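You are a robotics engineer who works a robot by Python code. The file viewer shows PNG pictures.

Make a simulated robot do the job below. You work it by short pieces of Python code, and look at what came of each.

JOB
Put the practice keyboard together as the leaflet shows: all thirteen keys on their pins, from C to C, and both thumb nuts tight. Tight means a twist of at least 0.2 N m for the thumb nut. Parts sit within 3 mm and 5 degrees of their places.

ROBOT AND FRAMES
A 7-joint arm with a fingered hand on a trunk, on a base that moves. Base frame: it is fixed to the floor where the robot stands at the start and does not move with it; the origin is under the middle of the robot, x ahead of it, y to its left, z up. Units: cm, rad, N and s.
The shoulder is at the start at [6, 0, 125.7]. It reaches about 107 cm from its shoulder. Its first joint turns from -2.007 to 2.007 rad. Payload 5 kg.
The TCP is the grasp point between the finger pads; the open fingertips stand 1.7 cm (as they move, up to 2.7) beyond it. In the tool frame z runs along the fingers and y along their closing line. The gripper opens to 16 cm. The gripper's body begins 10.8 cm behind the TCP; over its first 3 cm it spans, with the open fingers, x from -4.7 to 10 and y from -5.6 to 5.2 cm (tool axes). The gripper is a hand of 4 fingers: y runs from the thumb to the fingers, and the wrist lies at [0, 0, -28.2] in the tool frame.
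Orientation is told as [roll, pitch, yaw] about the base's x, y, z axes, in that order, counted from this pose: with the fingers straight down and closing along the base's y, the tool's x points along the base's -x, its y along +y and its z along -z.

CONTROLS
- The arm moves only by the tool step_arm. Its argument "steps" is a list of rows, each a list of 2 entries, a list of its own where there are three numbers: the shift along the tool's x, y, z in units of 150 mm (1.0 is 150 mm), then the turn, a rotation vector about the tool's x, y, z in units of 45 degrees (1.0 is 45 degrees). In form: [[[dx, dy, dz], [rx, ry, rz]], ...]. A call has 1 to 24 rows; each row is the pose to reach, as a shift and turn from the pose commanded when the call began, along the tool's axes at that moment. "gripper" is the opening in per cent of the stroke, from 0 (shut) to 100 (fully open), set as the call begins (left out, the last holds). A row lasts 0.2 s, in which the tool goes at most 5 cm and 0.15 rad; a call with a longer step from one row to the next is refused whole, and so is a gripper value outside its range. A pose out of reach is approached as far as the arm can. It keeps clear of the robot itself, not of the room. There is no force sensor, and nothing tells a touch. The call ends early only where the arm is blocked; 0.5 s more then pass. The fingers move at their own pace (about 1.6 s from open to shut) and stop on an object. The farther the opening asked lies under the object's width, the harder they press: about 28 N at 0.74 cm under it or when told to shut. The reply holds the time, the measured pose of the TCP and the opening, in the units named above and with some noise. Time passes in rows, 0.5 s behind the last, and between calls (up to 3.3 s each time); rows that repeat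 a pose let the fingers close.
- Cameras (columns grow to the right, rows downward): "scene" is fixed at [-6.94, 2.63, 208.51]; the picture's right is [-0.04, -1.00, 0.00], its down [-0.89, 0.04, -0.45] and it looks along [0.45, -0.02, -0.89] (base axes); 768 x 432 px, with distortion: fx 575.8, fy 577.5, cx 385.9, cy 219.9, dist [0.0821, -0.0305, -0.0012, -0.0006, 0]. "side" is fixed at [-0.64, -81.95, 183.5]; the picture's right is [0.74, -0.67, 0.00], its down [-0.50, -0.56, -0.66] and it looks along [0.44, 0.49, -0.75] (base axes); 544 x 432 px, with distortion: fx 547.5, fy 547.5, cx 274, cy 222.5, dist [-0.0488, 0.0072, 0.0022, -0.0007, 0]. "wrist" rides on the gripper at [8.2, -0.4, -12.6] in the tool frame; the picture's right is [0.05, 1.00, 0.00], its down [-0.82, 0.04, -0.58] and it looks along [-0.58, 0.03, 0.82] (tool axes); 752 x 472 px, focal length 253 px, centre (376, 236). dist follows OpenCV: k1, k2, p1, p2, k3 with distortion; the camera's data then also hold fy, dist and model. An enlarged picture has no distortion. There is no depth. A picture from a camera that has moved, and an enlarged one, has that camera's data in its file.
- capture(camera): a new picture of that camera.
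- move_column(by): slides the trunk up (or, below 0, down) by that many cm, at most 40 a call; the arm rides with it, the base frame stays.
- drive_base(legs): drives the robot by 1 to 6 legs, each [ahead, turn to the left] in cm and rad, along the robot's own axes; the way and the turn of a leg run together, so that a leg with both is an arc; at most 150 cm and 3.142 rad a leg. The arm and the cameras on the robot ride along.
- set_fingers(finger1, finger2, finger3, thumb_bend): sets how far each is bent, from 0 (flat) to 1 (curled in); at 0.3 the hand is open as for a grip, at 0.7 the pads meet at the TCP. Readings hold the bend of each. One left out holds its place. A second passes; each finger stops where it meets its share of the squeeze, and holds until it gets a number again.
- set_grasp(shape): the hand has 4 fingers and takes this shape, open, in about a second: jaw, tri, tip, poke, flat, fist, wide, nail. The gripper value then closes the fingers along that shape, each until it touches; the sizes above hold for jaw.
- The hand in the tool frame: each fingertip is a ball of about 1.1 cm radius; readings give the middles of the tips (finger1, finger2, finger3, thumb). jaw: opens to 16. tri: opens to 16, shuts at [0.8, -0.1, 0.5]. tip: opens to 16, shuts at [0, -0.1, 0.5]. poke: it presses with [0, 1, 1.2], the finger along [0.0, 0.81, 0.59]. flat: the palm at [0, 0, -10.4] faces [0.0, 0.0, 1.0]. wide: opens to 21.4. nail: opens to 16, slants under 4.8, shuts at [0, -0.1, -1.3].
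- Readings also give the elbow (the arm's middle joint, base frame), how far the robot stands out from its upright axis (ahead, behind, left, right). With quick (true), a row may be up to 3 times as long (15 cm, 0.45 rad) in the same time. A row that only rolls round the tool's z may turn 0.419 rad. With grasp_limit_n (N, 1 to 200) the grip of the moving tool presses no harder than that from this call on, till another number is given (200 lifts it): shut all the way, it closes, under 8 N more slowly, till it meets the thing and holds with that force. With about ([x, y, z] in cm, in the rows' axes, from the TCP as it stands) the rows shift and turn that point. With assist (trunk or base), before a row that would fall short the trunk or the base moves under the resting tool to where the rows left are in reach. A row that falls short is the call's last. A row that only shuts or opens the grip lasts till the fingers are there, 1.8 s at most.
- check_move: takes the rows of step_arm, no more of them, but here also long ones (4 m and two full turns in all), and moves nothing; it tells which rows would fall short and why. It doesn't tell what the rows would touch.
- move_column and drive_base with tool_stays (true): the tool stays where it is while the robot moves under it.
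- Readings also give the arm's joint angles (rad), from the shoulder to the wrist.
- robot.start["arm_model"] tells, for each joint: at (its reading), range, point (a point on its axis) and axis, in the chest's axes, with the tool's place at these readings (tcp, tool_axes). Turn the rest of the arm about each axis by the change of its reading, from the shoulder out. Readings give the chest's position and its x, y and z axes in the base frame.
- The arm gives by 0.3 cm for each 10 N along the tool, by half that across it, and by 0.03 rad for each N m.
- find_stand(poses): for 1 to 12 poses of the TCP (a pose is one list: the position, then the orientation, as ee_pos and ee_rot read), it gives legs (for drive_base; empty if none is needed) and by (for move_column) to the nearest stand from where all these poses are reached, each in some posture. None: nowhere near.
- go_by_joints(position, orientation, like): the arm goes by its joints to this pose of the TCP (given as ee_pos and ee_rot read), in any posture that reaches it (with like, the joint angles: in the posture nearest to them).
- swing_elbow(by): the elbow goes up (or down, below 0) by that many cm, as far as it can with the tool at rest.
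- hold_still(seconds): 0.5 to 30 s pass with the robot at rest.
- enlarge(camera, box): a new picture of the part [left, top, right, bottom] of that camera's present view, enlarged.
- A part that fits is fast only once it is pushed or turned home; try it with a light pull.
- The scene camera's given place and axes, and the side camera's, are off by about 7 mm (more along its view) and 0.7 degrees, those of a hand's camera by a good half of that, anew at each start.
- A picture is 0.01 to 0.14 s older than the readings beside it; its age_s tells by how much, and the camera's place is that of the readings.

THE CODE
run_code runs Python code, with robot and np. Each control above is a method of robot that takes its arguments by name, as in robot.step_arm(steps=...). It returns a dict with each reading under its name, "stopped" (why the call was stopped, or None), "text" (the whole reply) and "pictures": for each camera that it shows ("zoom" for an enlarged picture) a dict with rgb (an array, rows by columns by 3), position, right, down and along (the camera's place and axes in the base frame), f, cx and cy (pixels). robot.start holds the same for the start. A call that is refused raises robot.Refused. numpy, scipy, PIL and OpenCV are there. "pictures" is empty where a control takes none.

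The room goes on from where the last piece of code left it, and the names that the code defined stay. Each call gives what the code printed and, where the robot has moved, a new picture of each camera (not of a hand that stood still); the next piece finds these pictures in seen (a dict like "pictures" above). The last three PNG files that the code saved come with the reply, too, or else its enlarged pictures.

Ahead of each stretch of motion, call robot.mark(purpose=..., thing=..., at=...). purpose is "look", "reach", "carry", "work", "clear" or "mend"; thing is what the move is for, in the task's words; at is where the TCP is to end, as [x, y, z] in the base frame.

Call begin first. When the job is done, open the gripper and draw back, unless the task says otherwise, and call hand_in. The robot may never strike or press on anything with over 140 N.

Request:
begin()

```text
The code runs in /workdir/runs/start0.
time: 0.0
ee_pos: [-0.58, -60.48, 112.31]
ee_rot: [-0.003, 0.002, -0.002]
opening: 15.99
shape: jaw
bend: [0.3, 0.3, 0.3, 0.3]
fingertips: [[2.98, 9.02, 0.7], [0.04, 9.03, 0.73], [-2.97, 9.05, 0.66], [0.0, -9.21, 0.38]]
joint angles: [1.339, 0.623, -0.492, 1.496, -0.047, 1.295, 2.456]
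elbow: [10.02, -25.41, 155.14]
trunk travel left (down, up): [-86.6, 12.4]
robot x, y, heading: [0.12, -0.27, -0.001]
stands out: [30.2, 30.2, 34.5, 71.2]
chest position: [0.04, -0.03, 125.6]
chest axes: [[1.0, 0.0, 0.0], [0.0, 1.0, 0.0001], [0.0, -0.0001, 1.0]]
at 0 s; pictures: scene, wrist, side
```

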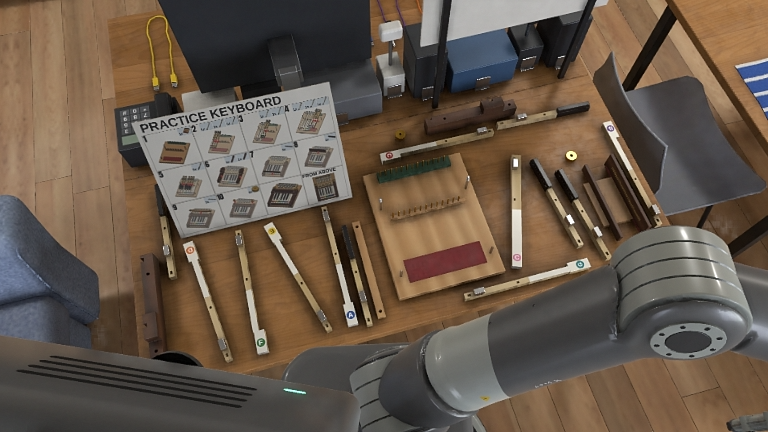

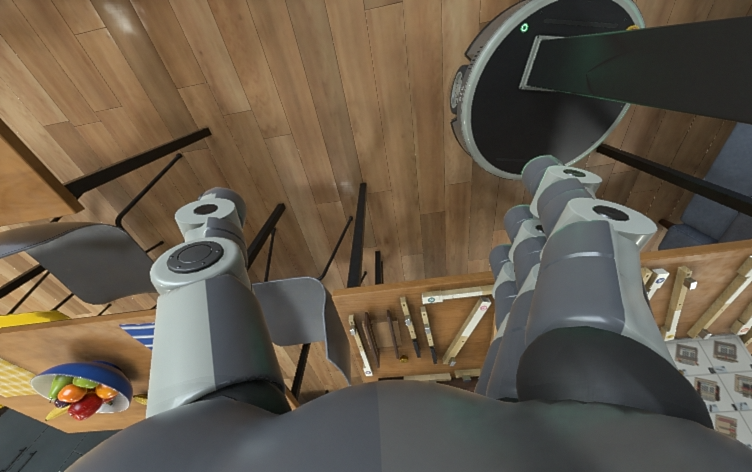

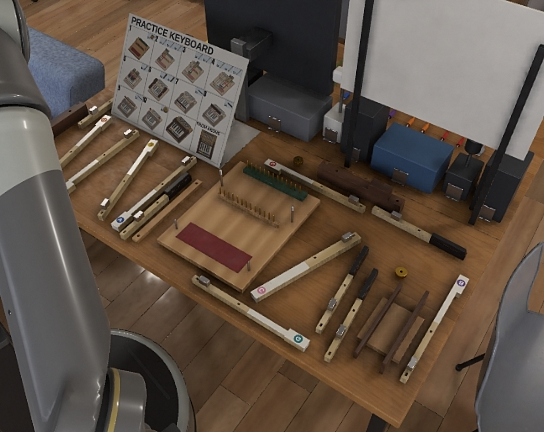

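```python
import os
print(os.getcwd())
print(robot.start.keys())
print(robot.start['arm_model'])
from PIL import Image
def save(p,name,scale=1):
    im=Image.fromarray(p['rgb'])
    if scale!=1: im=im.resize((int(im.width*scale),int(im.height*scale)),Image.LANCZOS)
    im.save(name)
r=robot.enlarge(camera='scene',box=[125,75,365,245])
print(r['text'])
z=r['pictures']['zoom']; print({k:v for k,v in z.items() if k!='rgb'}, z['rgb'].shape)
```

```text
/workdir/runs/start0
dict_keys(['stopped', 'text', 'time', 'ee_pos', 'ee_rot', 'opening', 'shape', 'bend', 'fingertips', 'joint angles', 'elbow', 'trunk travel left (down, up)', 'robot x, y, heading', 'stands out', 'chest position', 'chest axes', 'pictures', 'arm_model'])
{'at': [1.33849, 0.62378, -0.49166, 1.49645, -0.048, 1.29486, 2.45638], 'range': [[-1.95477, 1.95477], [-0.31416, 2.70526], [-2.56563, 2.56563], [0.03491, 2.56563], [-2.86234, 2.86234], [-2.86234, 2.86234], [-3.00197, 3.00197]], 'point': [[6.0, 0.02, -9.99], [6.0, 0.02, 0.01], [7.56, -6.58, 9.43], [10.04, -25.15, 29.38], [7.08, -37.78, 27.03], [-0.51, -60.37, 14.92], [-0.52, -60.38, 7.92]], 'axis': [[0.0, -0.0001, -1.0], [0.9731, 0.2302, 0.0], [0.1344, -0.5682, 0.8118], [0.9461, -0.17, -0.2757], [-0.2839, -0.8451, -0.4531], [0.6698, -0.5487, -0.5003], [-0.0012, -0.0012, -1.0]], 'slides': [False, False, False, False, False, False, False], 'tcp': [-0.54, -60.41, -13.25], 'tool_axes': [[-1.0, 0.0001, 0.0012], [0.0001, 1.0, -0.0012], [-0.0012, -0.0012, -1.0]]}
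2.58 times; it has an f, cx and cy of its own
{'position': array([ -6.94,   2.63, 208.51]), 'right': array([-0.0408, -0.9992,  0.    ]), 'down': array([-0.8935,  0.0365, -0.4476]), 'along': array([ 0.4472, -0.0183, -0.8943]), 'f': 1486.3, 'cx': 742.1, 'cy': 370.5, 'age_s': 0.103} (435, 768, 3)
at 0 s; pictures: 002_zoom.png
```

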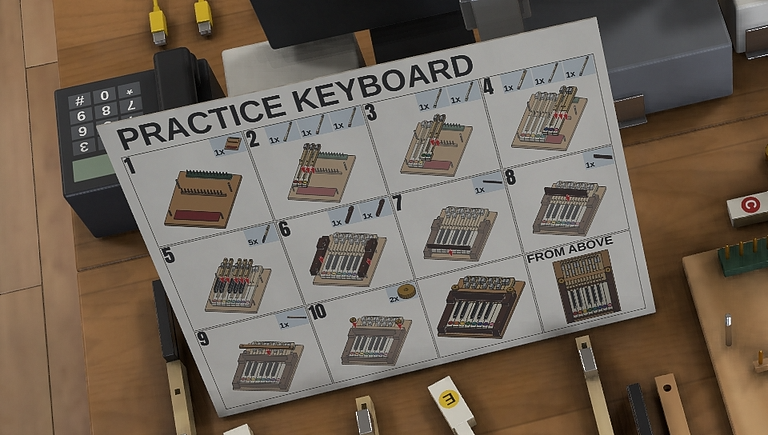

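```python
def zoom(cam,box):
    r=robot.enlarge(camera=cam,box=list(box))
    return r['pictures']['zoom']
for i,b in enumerate([[135,105,245,170],[225,90,335,155],[150,155,260,220]]):
    z=zoom('scene',b); save(z,f'l{i}.png',1.6)
```

```text
at 0 s; pictures: l0.png, l1.png, l2.png
```

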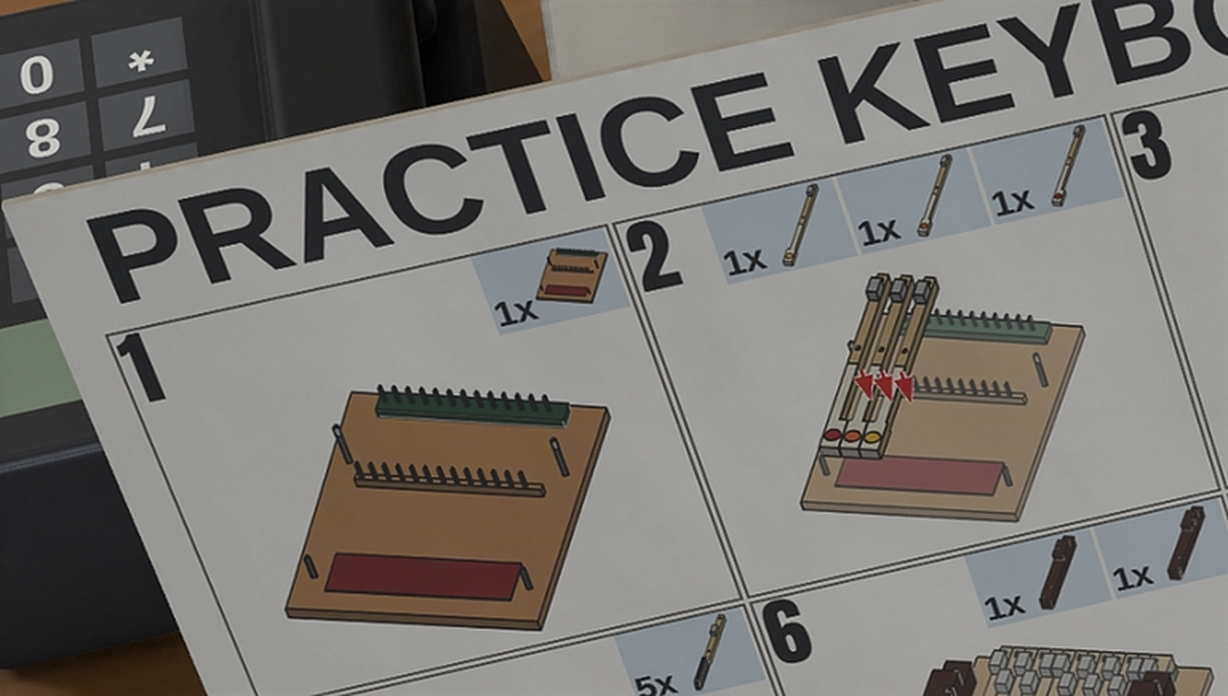

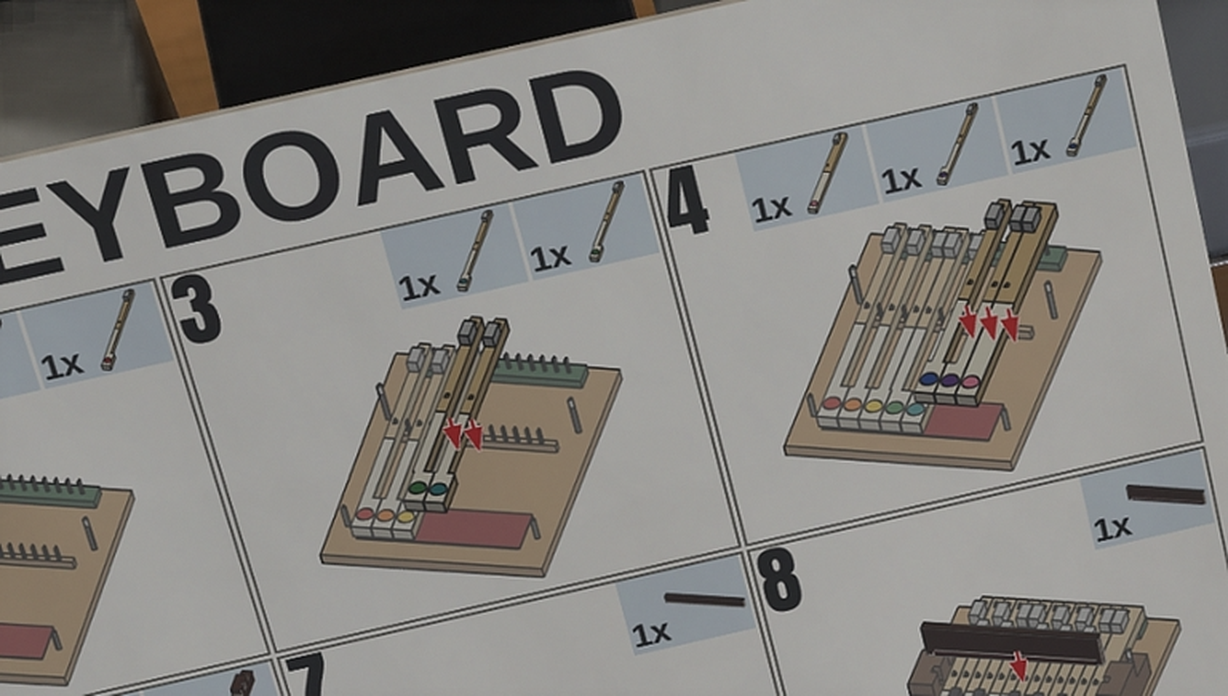

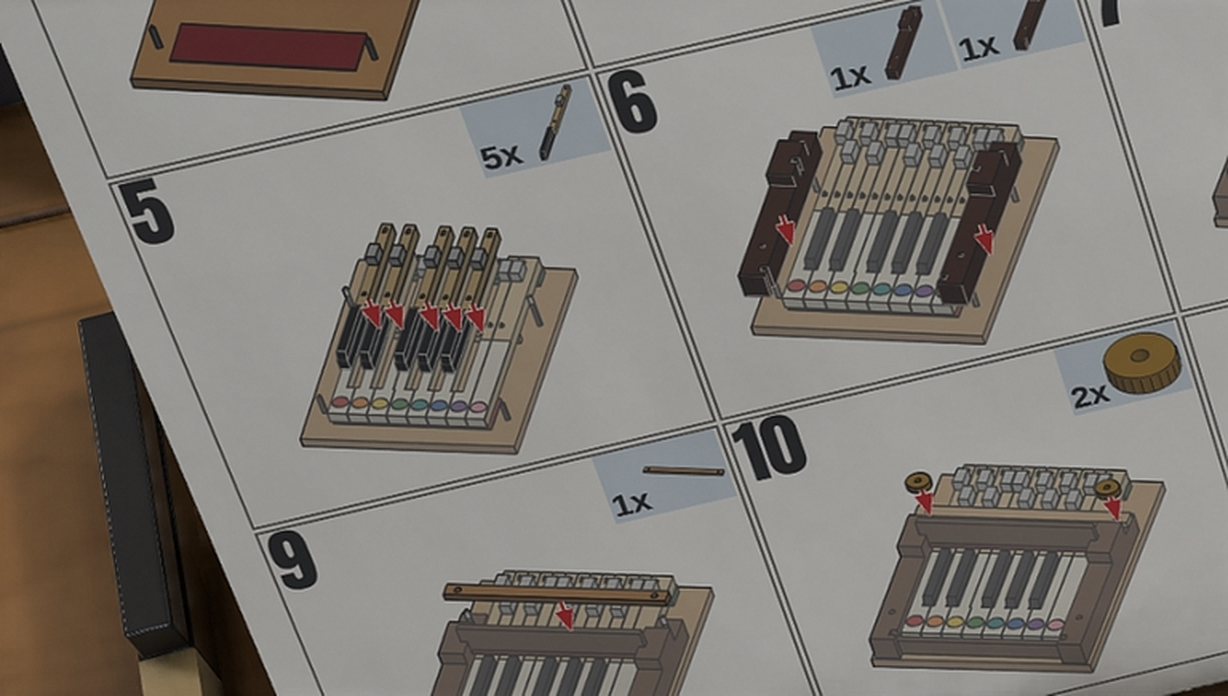

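```python
for i,b in enumerate([[245,130,355,195],[170,180,280,242],[255,160,360,222]]):
    z=zoom('scene',b); save(z,f'l{i+3}.png',1.6)
```

```text
at 0 s; pictures: l3.png, l4.png, l5.png
```

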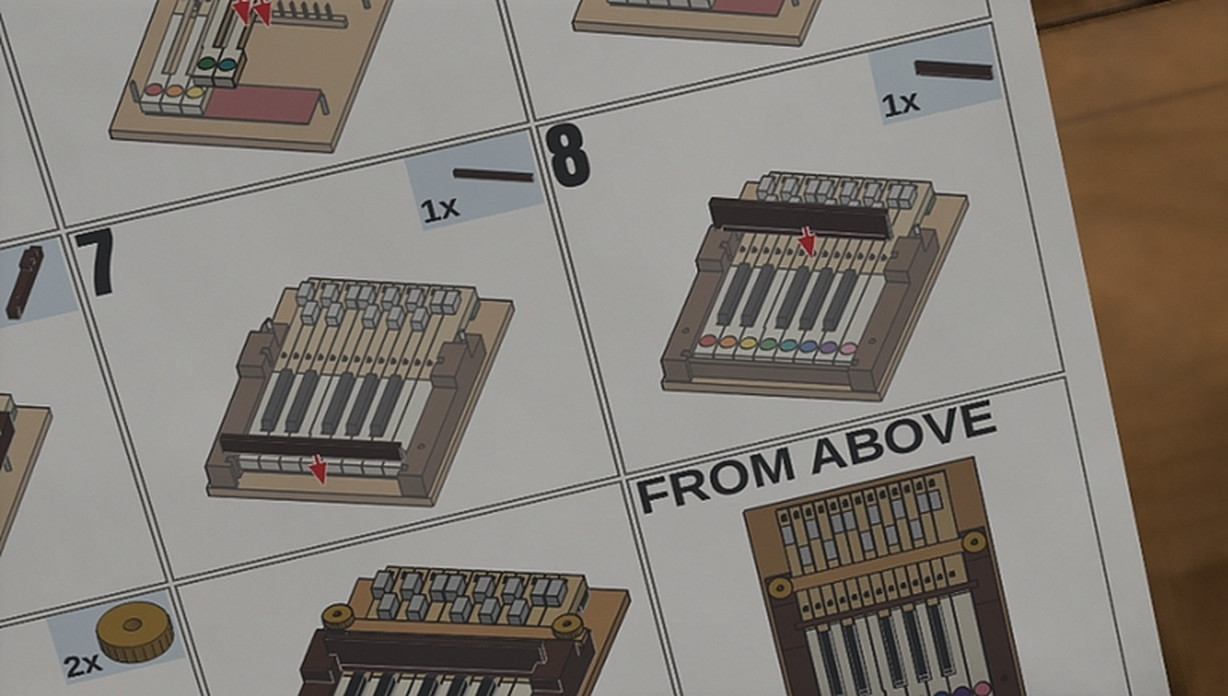

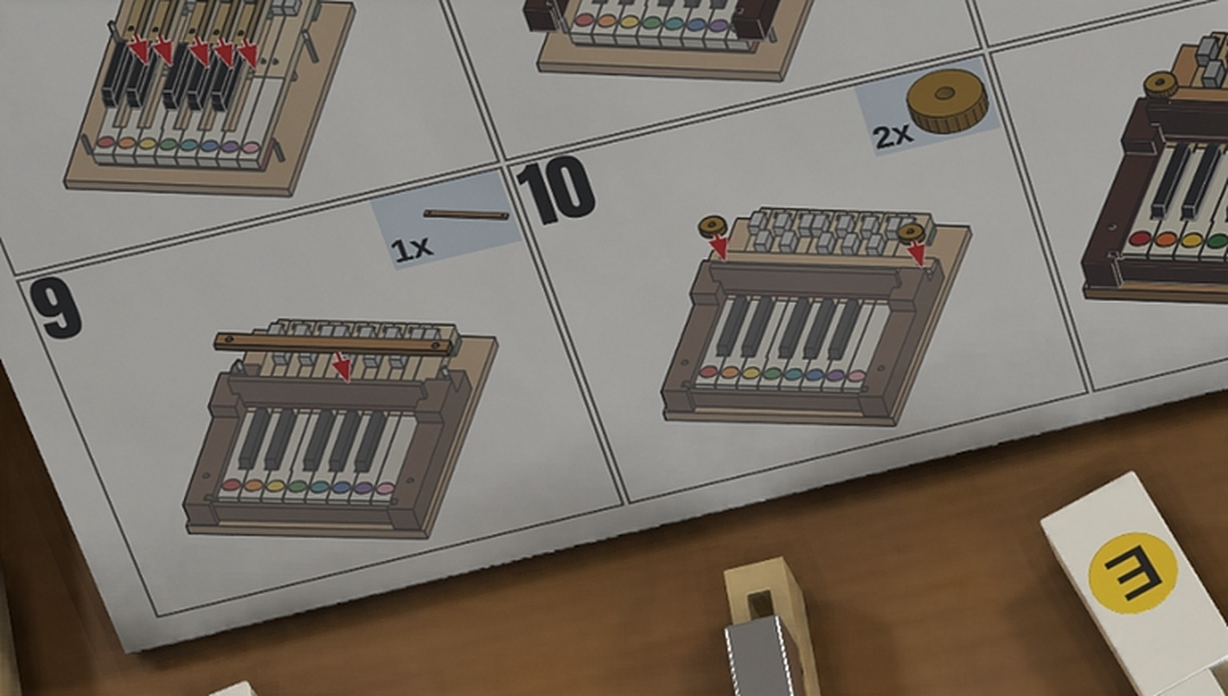

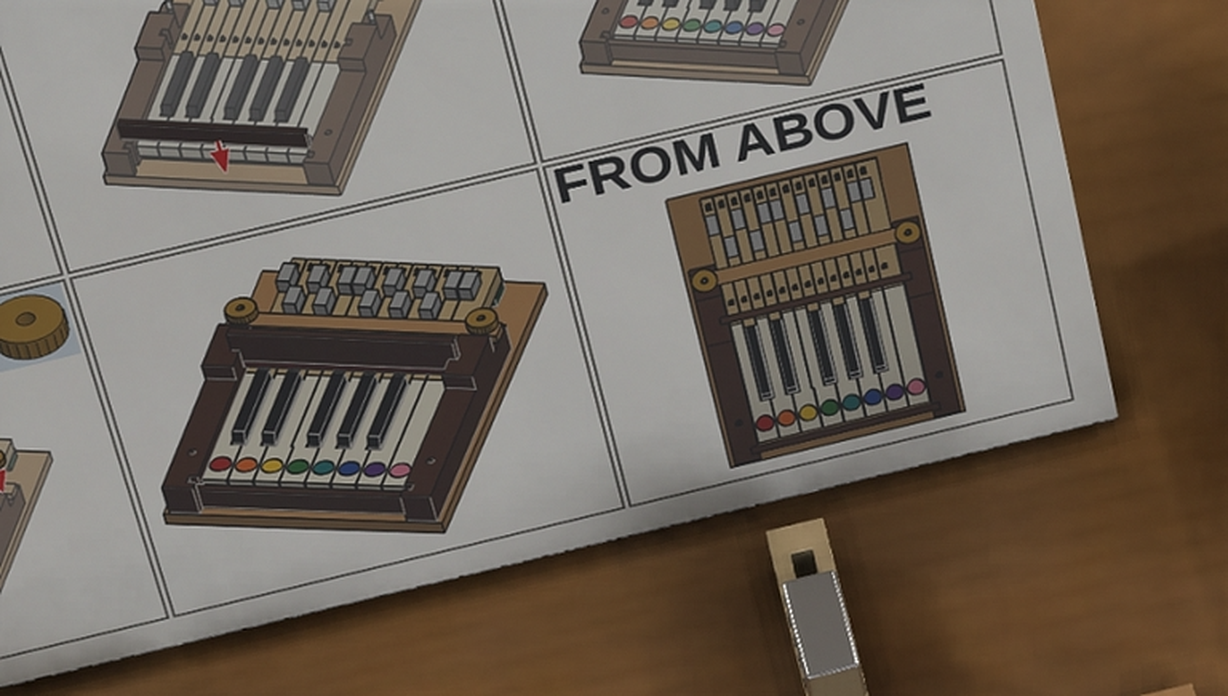

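```python
for i,b in enumerate([[350,140,520,305],[120,190,400,375],[490,90,690,290]]):
    z=zoom('scene',b); save(z,f'p{i}.png',1.8)
    print({k:v for k,v in z.items() if k in('f','cx','cy')}, z['rgb'].shape)
```

```text
{'f': 1526.2, 'cx': 254.5, 'cy': 210.6} (435, 768, 3)
{'f': 1363.8, 'cx': 676.9, 'cy': 70.5} (435, 768, 3)
{'f': 1263.5, 'cx': -57.0, 'cy': 282.1} (435, 768, 3)
at 0 s; pictures: p0.png, p1.png, p2.png
```

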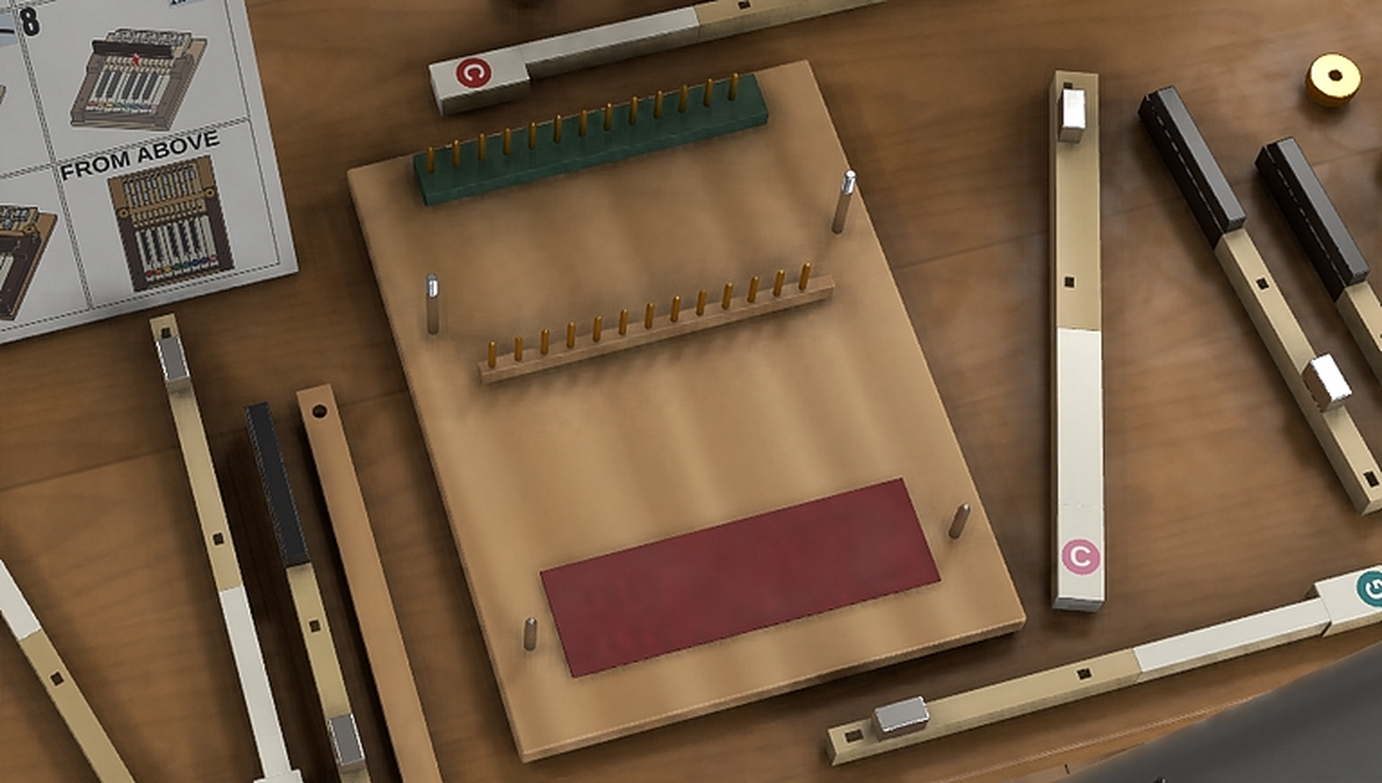

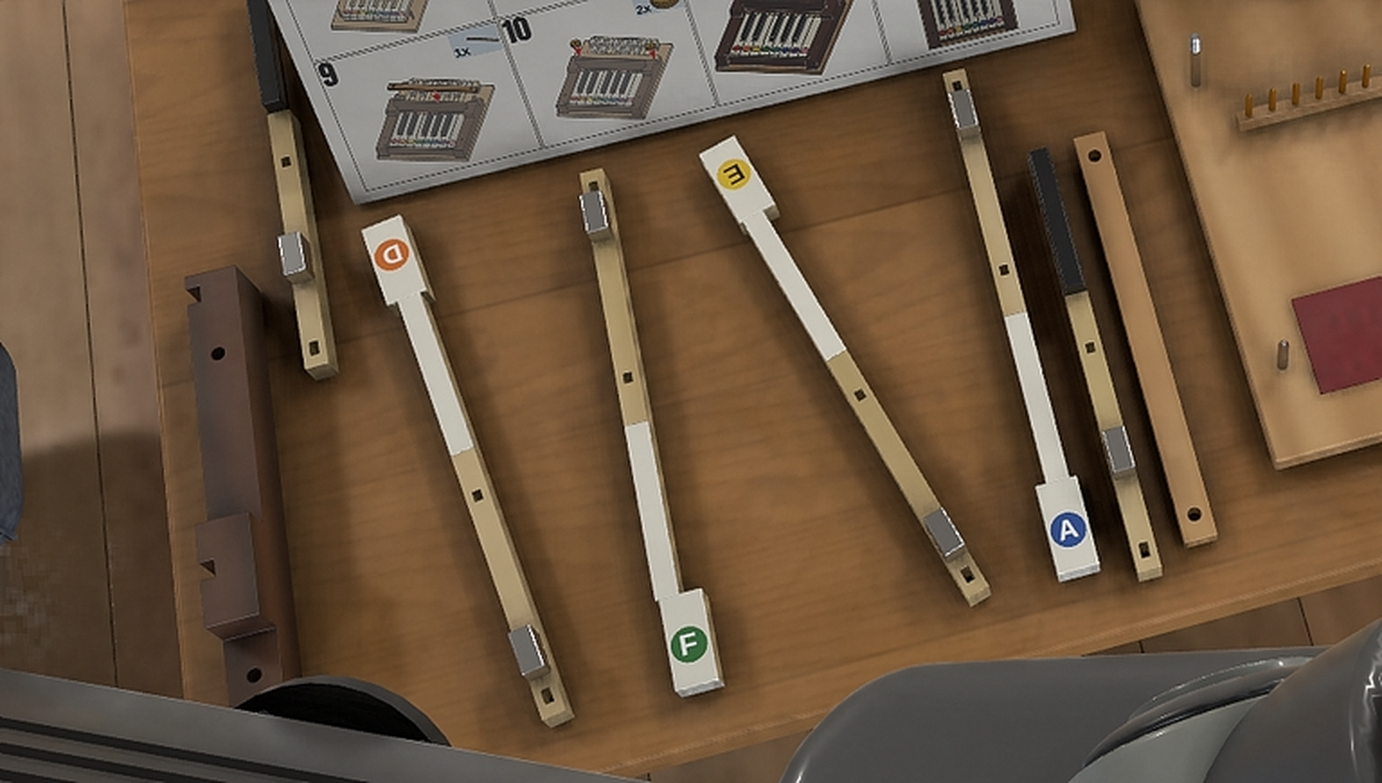

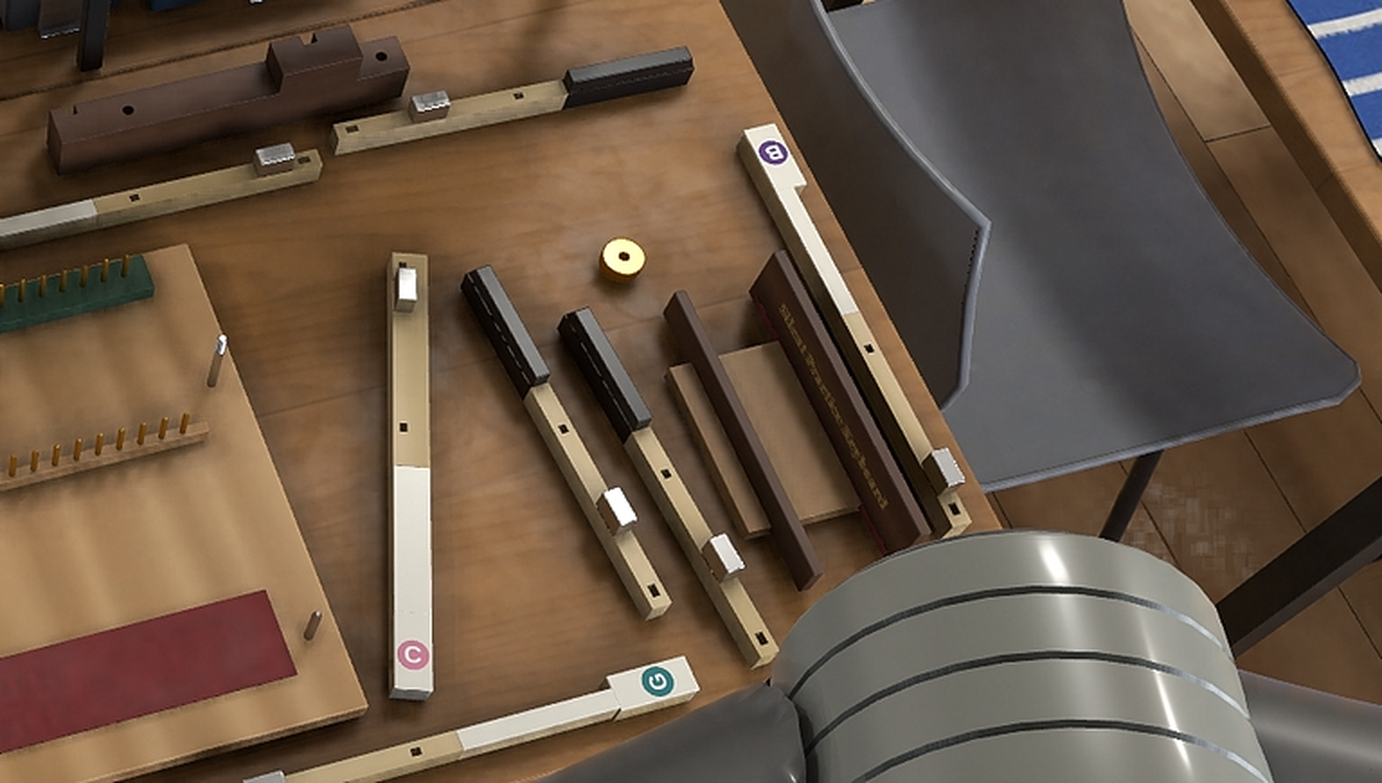

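```python
for i,b in enumerate([[150,150,330,295],[300,230,480,400],[250,140,480,280]]):
    z=zoom('side',b); save(z,f's{i}.png',2)
    print({k:v for k,v in z.items() if k in('f','cx','cy')}, z['rgb'].shape)
```

```text
{'f': 1638.2, 'cx': 374.1, 'cy': 217.9} (435, 544, 3)
{'f': 1387.5, 'cx': -25.1, 'cy': -18.9} (435, 544, 3)
{'f': 1284.1, 'cx': 56.2, 'cy': 247.7} (435, 544, 3)
at 0 s; pictures: s0.png, s1.png, s2.png
```

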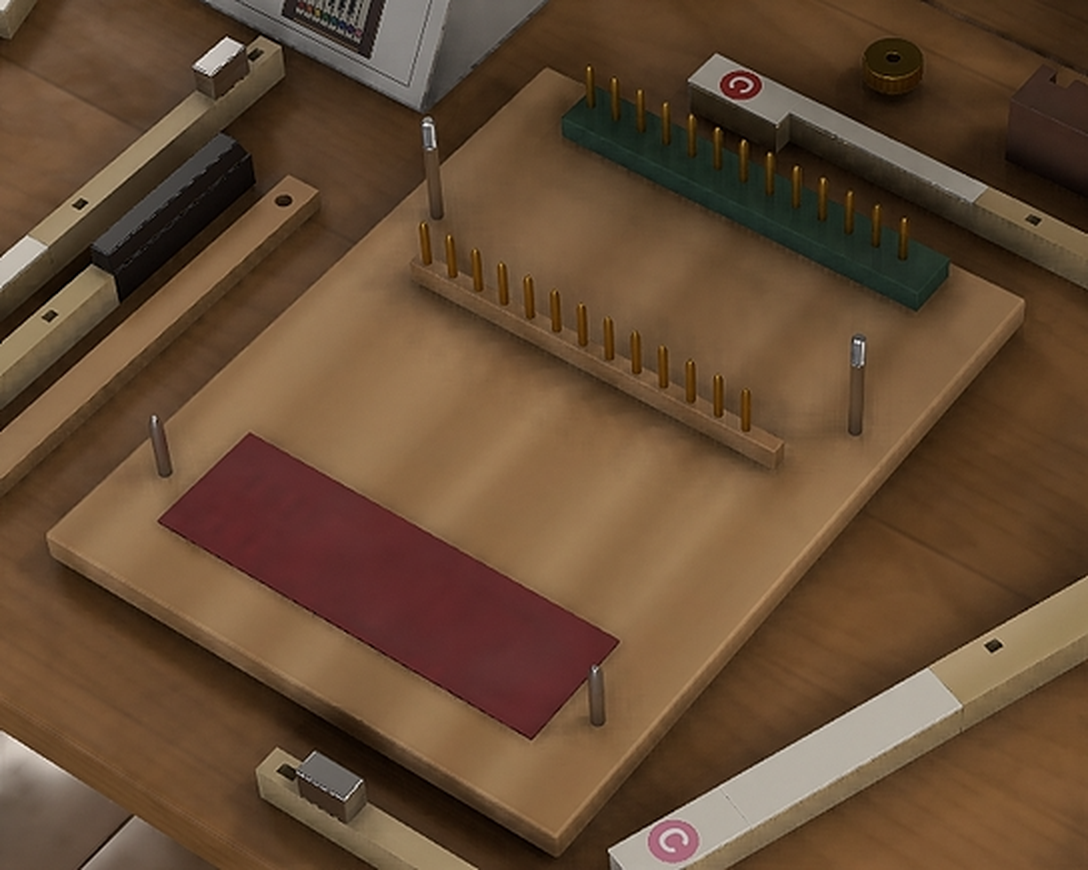

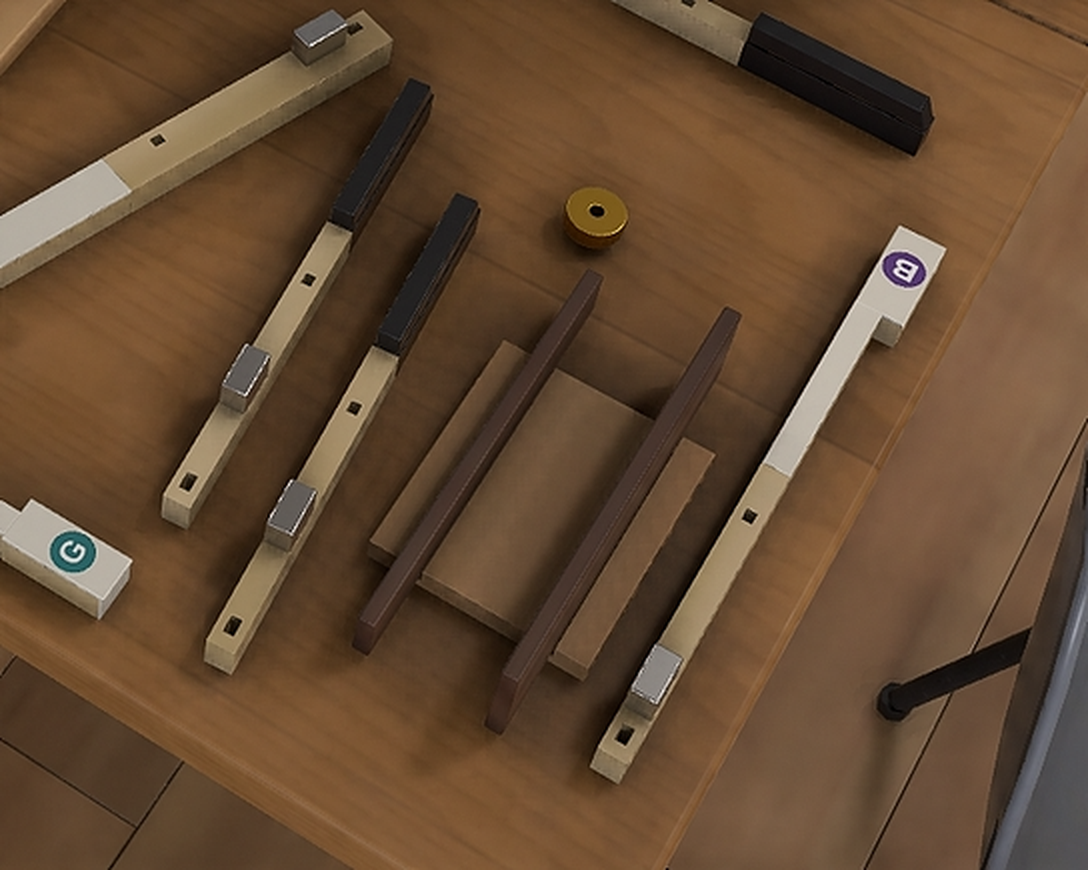

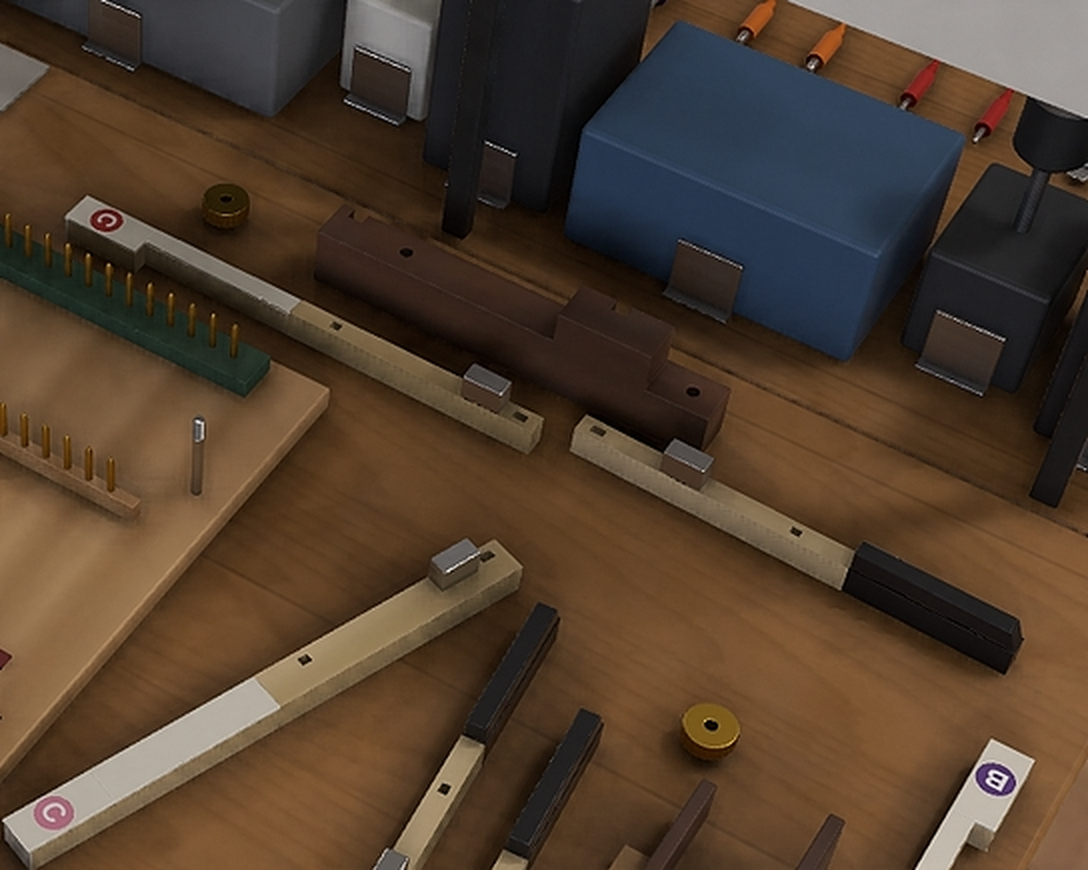

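```python
import cv2, pickle
from scipy.spatial.transform import Rotation as Rot
from scipy.optimize import least_squares
np.set_printoptions(precision=3,suppress=True,linewidth=160)
def camR(p): 
    R=np.array([p['right'],p['down'],p['along']],float).T
    U,_,Vt=np.linalg.svd(R); return U@Vt
def ray(p,u,v):
    d=camR(p)@np.array([(u-p['cx'])/p['f'],(v-p['cy'])/p['f'],1.0]); return np.array(p['position'],float),d/np.linalg.norm(d)
def tri(rays):
    A=np.zeros((3,3));b=np.zeros(3)
    for o,d in rays:
        M=np.eye(3)-np.outer(d,d);A+=M;b+=M@o
    X=np.linalg.solve(A,b)
    return X,[np.linalg.norm(np.cross(X-o,d)) for o,d in rays]
sc=dict(robot.start['pictures']['scene']); sd=dict(robot.start['pictures']['side'])
for p in (sc,sd,robot.start['pictures']['wrist']): print({k:v for k,v in p.items() if k!='rgb'})
A=dict(sc);A.update(f=1526.2,cx=254.5,cy=210.6)
B=dict(sd);B.update(f=1638.2,cx=374.1,cy=217.9)
pts={'bFL':((524,752),(47,537)),'bFR':((1025,620),(557,838)),'bBR':((807,61),(1024,298)),'bBL':((347,171),(547,68)),
'redFL':((573,677),(159,521)),'redFR':((940,580),(531,739)),'redBR':((902,478),(619,640)),'redBL':((541,572),(250,433)),
'studL':((432,276),(428,119)),'studR':((850,173),(859,337)),'studLb':((433,331),(436,216)),'pinFL':((531,620),(154,417)),
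'mid0':((492,343),(423,224)),'mid12':((807,264),(746,391)),'back0':((430,148),(589,66)),'back12':((736,74),(904,218)),'mid0b':((492,365),(427,262)),'back0b':((431,171),(591,106)),'Chole':((1069,282),(993,646))}
for k,(a,b) in pts.items():
    X,e=tri([ray(A,(a[0]+.5)/1.8-.5,(a[1]+.5)/1.8-.5),ray(B,(b[0]+.5)/2-.5,(b[1]+.5)/2-.5)]);print(k,X,np.round(e,2))
# mosaics
mos={'scene':[],'side':[]}
for x in range(120,660,100):
    for y in range(80,370,58):
        mos['scene'].append(zoom('scene',[x,y,x+128,y+72]))
for x in range(40,470,75):
    for y in range(90,400,60):
        mos['side'].append(zoom('side',[x,y,x+90,min(y+72,432)]))
print(len(mos['scene']),len(mos['side']),mos['scene'][0]['f'],mos['side'][0]['f'])
pickle.dump(mos,open('mos0.pkl','wb'))
Image.new('RGB',(8,8)).save('dummy.png')
```

```text
{'position': array([ -6.94,   2.63, 208.51]), 'right': array([-0.041, -0.999,  0.   ]), 'down': array([-0.893,  0.036, -0.448]), 'along': array([ 0.447, -0.018, -0.894]), 'f': 575.8, 'cx': 385.9, 'cy': 219.9, 'fy': 577.5, 'dist': array([ 0.082, -0.03 , -0.001, -0.001,  0.   ]), 'model': 'radial', 'age_s': 0.103}
{'position': array([ -0.64, -81.95, 183.5 ]), 'right': array([ 0.742, -0.67 ,  0.   ]), 'down': array([-0.505, -0.559, -0.657]), 'along': array([ 0.44 ,  0.488, -0.753]), 'f': 547.5, 'cx': 274.0, 'cy': 222.5, 'fy': 547.5, 'dist': array([-0.049,  0.007,  0.002, -0.001,  0.   ]), 'model': 'radial', 'age_s': 0.121}
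{'position': array([ -8.63, -60.9 , 124.83]), 'right': array([-0.051,  0.999, -0.002]), 'down': array([0.816, 0.043, 0.576]), 'along': array([ 0.576,  0.028, -0.817]), 'f': 253.2, 'cx': 376.0, 'cy': 236.0, 'age_s': 0.125}
bFL [34.717 -2.224 83.369] [0.89 0.89]
bFR [ 40.401 -26.871  83.607] [0.85 0.85]
bBR [ 72.477 -19.252  84.005] [1.03 1.03]
bBL [66.949  5.516 83.549] [1. 1.]
redFL [38.332 -4.754 83.669] [0.85 0.85]
redFR [ 42.489 -22.93   83.866] [0.9 0.9]
redBR [ 47.939 -21.651  83.989] [0.92 0.92]
redBL [43.756 -3.494 83.794] [0.89 0.89]
studL [57.32   1.327 89.374] [0.95 0.95]
studR [ 62.226 -19.812  89.439] [1.03 1.03]
studLb [57.23   1.322 83.7  ] [0.95 0.95]
pinFL [40.058 -2.74  86.916] [0.86 0.86]
mid0 [54.609 -1.537 87.143] [0.98 0.98]
mid12 [ 58.302 -17.526  87.282] [1.03 1.03]
back0 [65.91   1.148 87.275] [1. 1.]
back12 [ 69.537 -14.871  87.5  ] [1.06 1.06]
mid0b [54.564 -1.562 84.892] [0.95 0.95]
back0b [65.907  1.115 84.948] [1.02 1.02]
Chole [ 58.515 -31.436  83.978] [1.02 1.02]
30 36 3498.0 3229.6
at 0 s; pictures: dummy.png
```

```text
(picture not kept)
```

```python
def stitch(lst,f):
    # virtual undistorted picture with focal f
    x0=min((-p['cx'])/p['f'] for p in lst); x1=max((p['rgb'].shape[1]-p['cx'])/p['f'] for p in lst)
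    y0=min((-p['cy'])/p['f'] for p in lst); y1=max((p['rgb'].shape[0]-p['cy'])/p['f'] for p in lst)
    W=int((x1-x0)*f);H=int((y1-y0)*f);cx=-x0*f;cy=-y0*f
    acc=np.zeros((H,W,3),np.float32);wt=np.zeros((H,W),np.float32)
    for p in lst:
        s=f/p['f']
        # continuous coords: index+0.5
        M=np.array([[s,0,(0.5-p['cx'])*s+cx-0.5],[0,s,(0.5-p['cy'])*s+cy-0.5]])
        h,w=p['rgb'].shape[:2]
        m=np.minimum.outer(np.minimum(np.arange(h),np.arange(h)[::-1]),np.minimum(np.arange(w),np.arange(w)[::-1])).astype(np.float32)
        im=cv2.warpAffine(p['rgb'].astype(np.float32),M,(W,H),flags=cv2.INTER_CUBIC);mm=cv2.warpAffine(m,M,(W,H))
        acc+=im*mm[...,None];wt+=mm
    out=dict(lst[0]);out.update(rgb=np.clip(acc/np.maximum(wt,1e-6)[...,None],0,255).astype(np.uint8),f=f,cx=cx,cy=cy)
    return out
S0=stitch(mos['scene'],3500.);D0=stitch(mos['side'],3230.)
S0['cam']='scene';D0['cam']='side'
print(S0['rgb'].shape,D0['rgb'].shape,S0['cx'],S0['cy'],D0['cx'],D0['cy'])
Image.fromarray(S0['rgb']).resize((S0['rgb'].shape[1]*2//5,S0['rgb'].shape[0]*2//5),Image.LANCZOS).save('S0.png')
Image.fromarray(D0['rgb']).resize((D0['rgb'].shape[1]//2,D0['rgb'].shape[0]//2),Image.LANCZOS).save('D0.png')
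```

```text
(1839, 3751, 3) (2135, 2781, 3) 1595.0341243325054 846.3325924429178 1398.0746148611026 794.7637232985594
at 0 s; pictures: S0.png, D0.png
```

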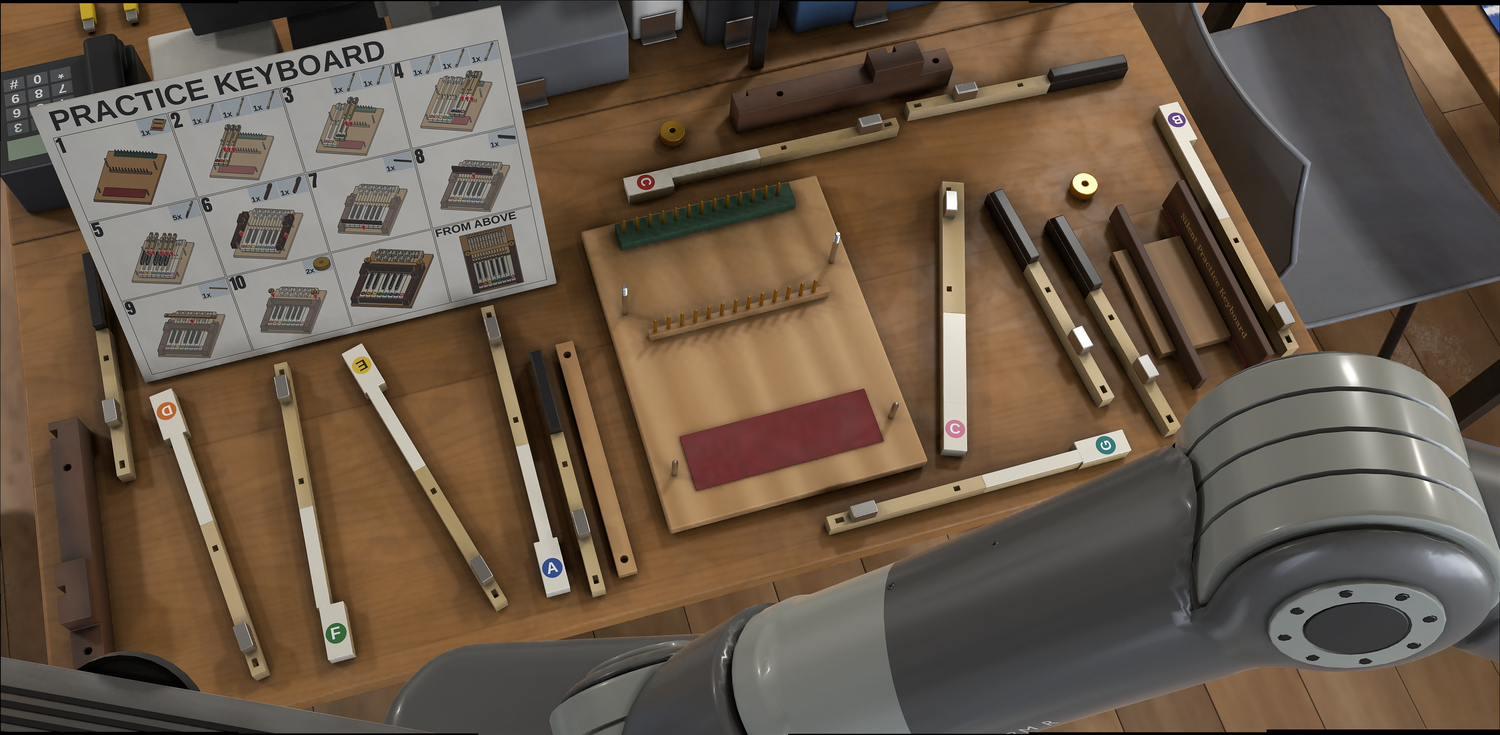

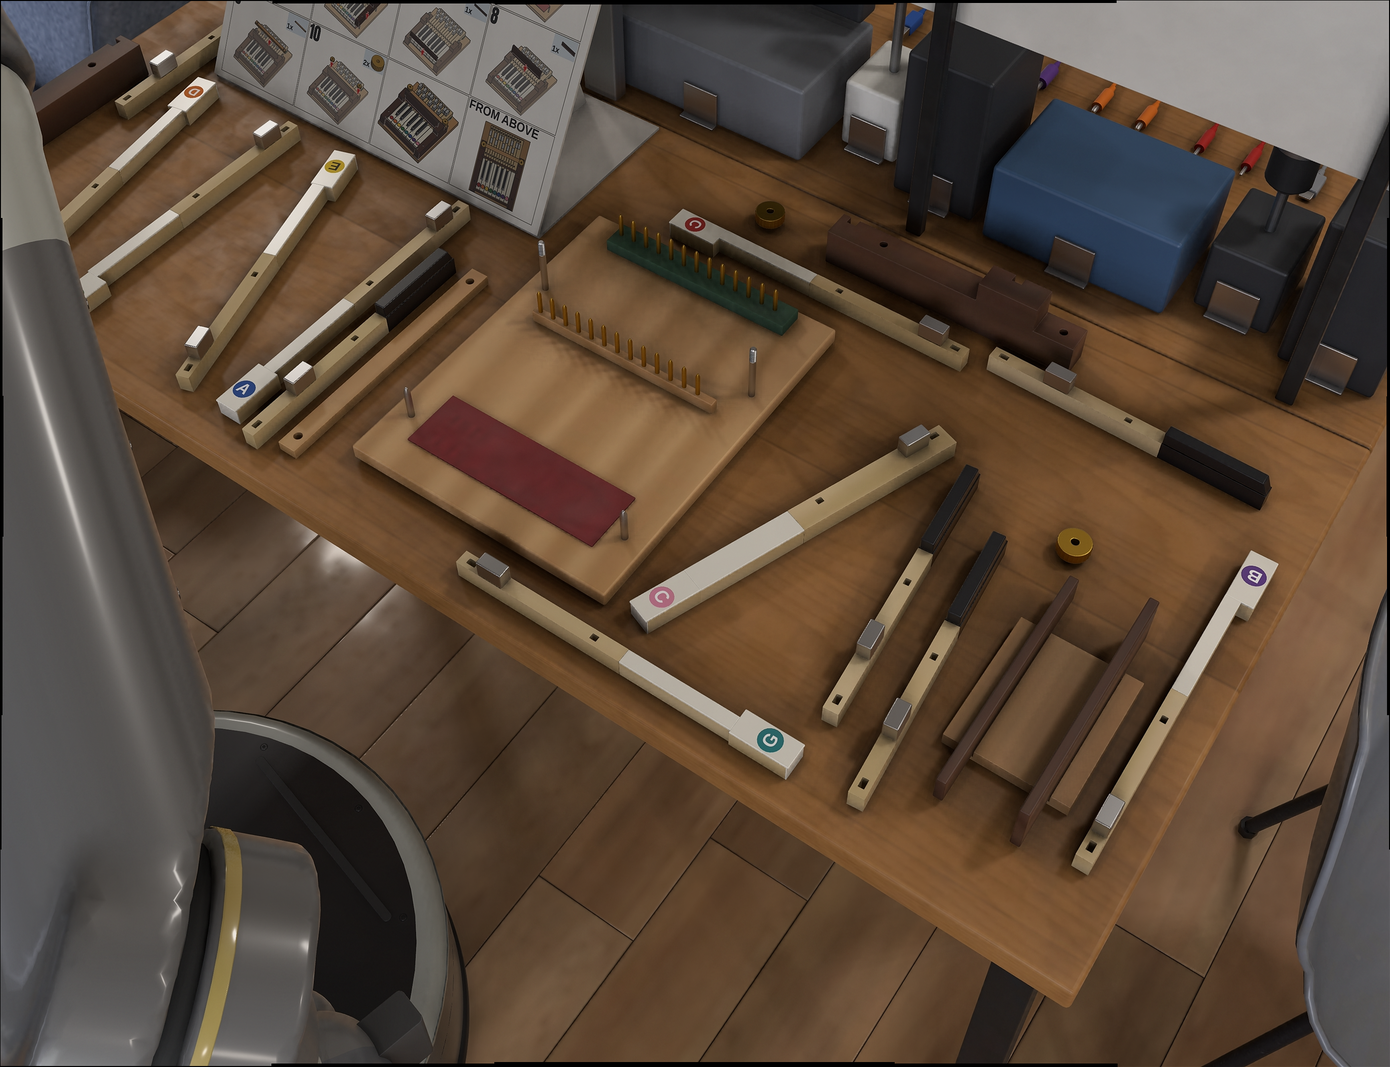

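```python
from PIL import ImageDraw
from scipy import ndimage as ndi
# pixel coords here are continuous (index+0.5)
def blob(img,u,v,r=22,frac=0.5,mode='dark'):
    x0=int(u-r);y0=int(v-r);c=img[y0:y0+2*r,x0:x0+2*r].astype(float)
    g=c.mean(2) if mode=='dark' else c.min(2)
    gs=ndi.gaussian_filter(g,1.0)
    k=int(r*0.4);sub=gs[r-k:r+k,r-k:r+k];iy,ix=np.unravel_index(sub.argmin(),sub.shape);iy+=r-k;ix+=r-k
    lo=gs[iy,ix];hi=np.percentile(gs,75)
    m=gs<lo+frac*(hi-lo);lab,_=ndi.label(m);mm=ndi.binary_fill_holes(lab==lab[iy,ix])
    if mode!='dark':
        cs,_=cv2.findContours(mm.astype(np.uint8),cv2.RETR_EXTERNAL,cv2.CHAIN_APPROX_NONE);mm=cv2.fillPoly(np.zeros(mm.shape,np.uint8),[cv2.convexHull(cs[0])],1)>0
    yy,xx=np.nonzero(mm);return np.array([x0+xx.mean()+.5,y0+yy.mean()+.5])
def montage(items,name,r=30,s=3,cols=8):
    n=len(items);rows=(n+cols-1)//cols;T=2*r*s
    out=Image.new('RGB',(cols*T,rows*T));d=ImageDraw.Draw(out)
    for i,(img,uv,lab) in enumerate(items):
        M=np.array([[s,0,(0.5-uv[0])*s+T/2-0.5],[0,s,(0.5-uv[1])*s+T/2-0.5]],float)
        c=cv2.warpAffine(img,M,(T,T),flags=cv2.INTER_CUBIC)
        ox,oy=(i%cols)*T,(i//cols)*T;out.paste(Image.fromarray(c),(ox,oy))
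        d.line([ox+T/2-5,oy+T/2,ox+T/2+5,oy+T/2],fill=(0,255,0));d.line([ox+T/2,oy+T/2-5,ox+T/2,oy+T/2+5],fill=(0,255,0))
        d.text((ox+2,oy+2),lab,fill=(0,255,255))
    out.save(name)
H={'C1m':((783,148),(839,291)),'C1b':((888,124),(954,348)),'Dm':((215,548),(95,186)),'Db':((256,662),None),'Em':((433,491),(254,274)),'Eb':((495,594),(188,369)),
'Fm':((301,481),(196,196)),'Fb':((281,371),(286,129)),'Gm':((957,488),(594,637)),'Gb':((840,520),(472,564)),'Am':((515,420),(362,278)),'Ab':((488,313),(456,209)),
'Bm':((1236,240),(1163,719)),'Bb':((1287,339),(1090,847)),'C2m':((949,289),(819,500)),'C2b':((948,188),(934,435)),
'k1m':((106,358),(189,55)),'k1b':((122,464),(130,100)),'k2m':((564,464),(354,338)),'k2b':((595,579),(257,425)),'k3m':((1020,85),(1128,420)),'k3b':((917,105),(1004,359)),
'k4m':((1048,291),(907,581)),'k4b':((1102,388),(837,699)),'k5m':((1111,317),(934,656)),'k5b':((1169,418),(863,783)),
'r1':((567,354),(470,281)),'r2':((624,559),(298,436)),'n1':((672,130),(770,211)),'n2':((1085,184),(1075,541)),
'chLf':((780,93),(884,244)),'chLb':((936,60),(1064,333)),'chRf':((67,467),(91,64)),'chRb':((88,651),None)}
ST={'sC1':((646,182),(695,224)),'sD':((167,411),(194,93)),'sE':((361,365),(335,166)),'sF':((336,633),None),'sG':((1105,445),(770,740)),'sA':((552,567),(244,389)),'sB':((1176,120),(1254,576)),'sC2':((955,429),(661,597))}
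obs={}
for k,(a,b) in H.items():
    obs[k]={'scene':blob(S0['rgb'],a[0]*2.5,a[1]*2.5,r=18)}
    if b: obs[k]['side']=blob(D0['rgb'],b[0]*2,b[1]*2,r=18)
for k,(a,b) in ST.items():
    obs[k]={'scene':blob(S0['rgb'],a[0]*2.5,a[1]*2.5,r=36,mode='col',frac=0.6)}
    if b: obs[k]['side']=blob(D0['rgb'],b[0]*2,b[1]*2,r=36,mode='col',frac=0.6)
montage([(S0['rgb'],o['scene'],k) for k,o in obs.items()],'m1.png',r=28,s=3,cols=9)
montage([(D0['rgb'],o['side'],k) for k,o in obs.items() if 'side' in o],'m2.png',r=28,s=3,cols=9)
```

```text
at 0 s; pictures: m1.png, m2.png
```

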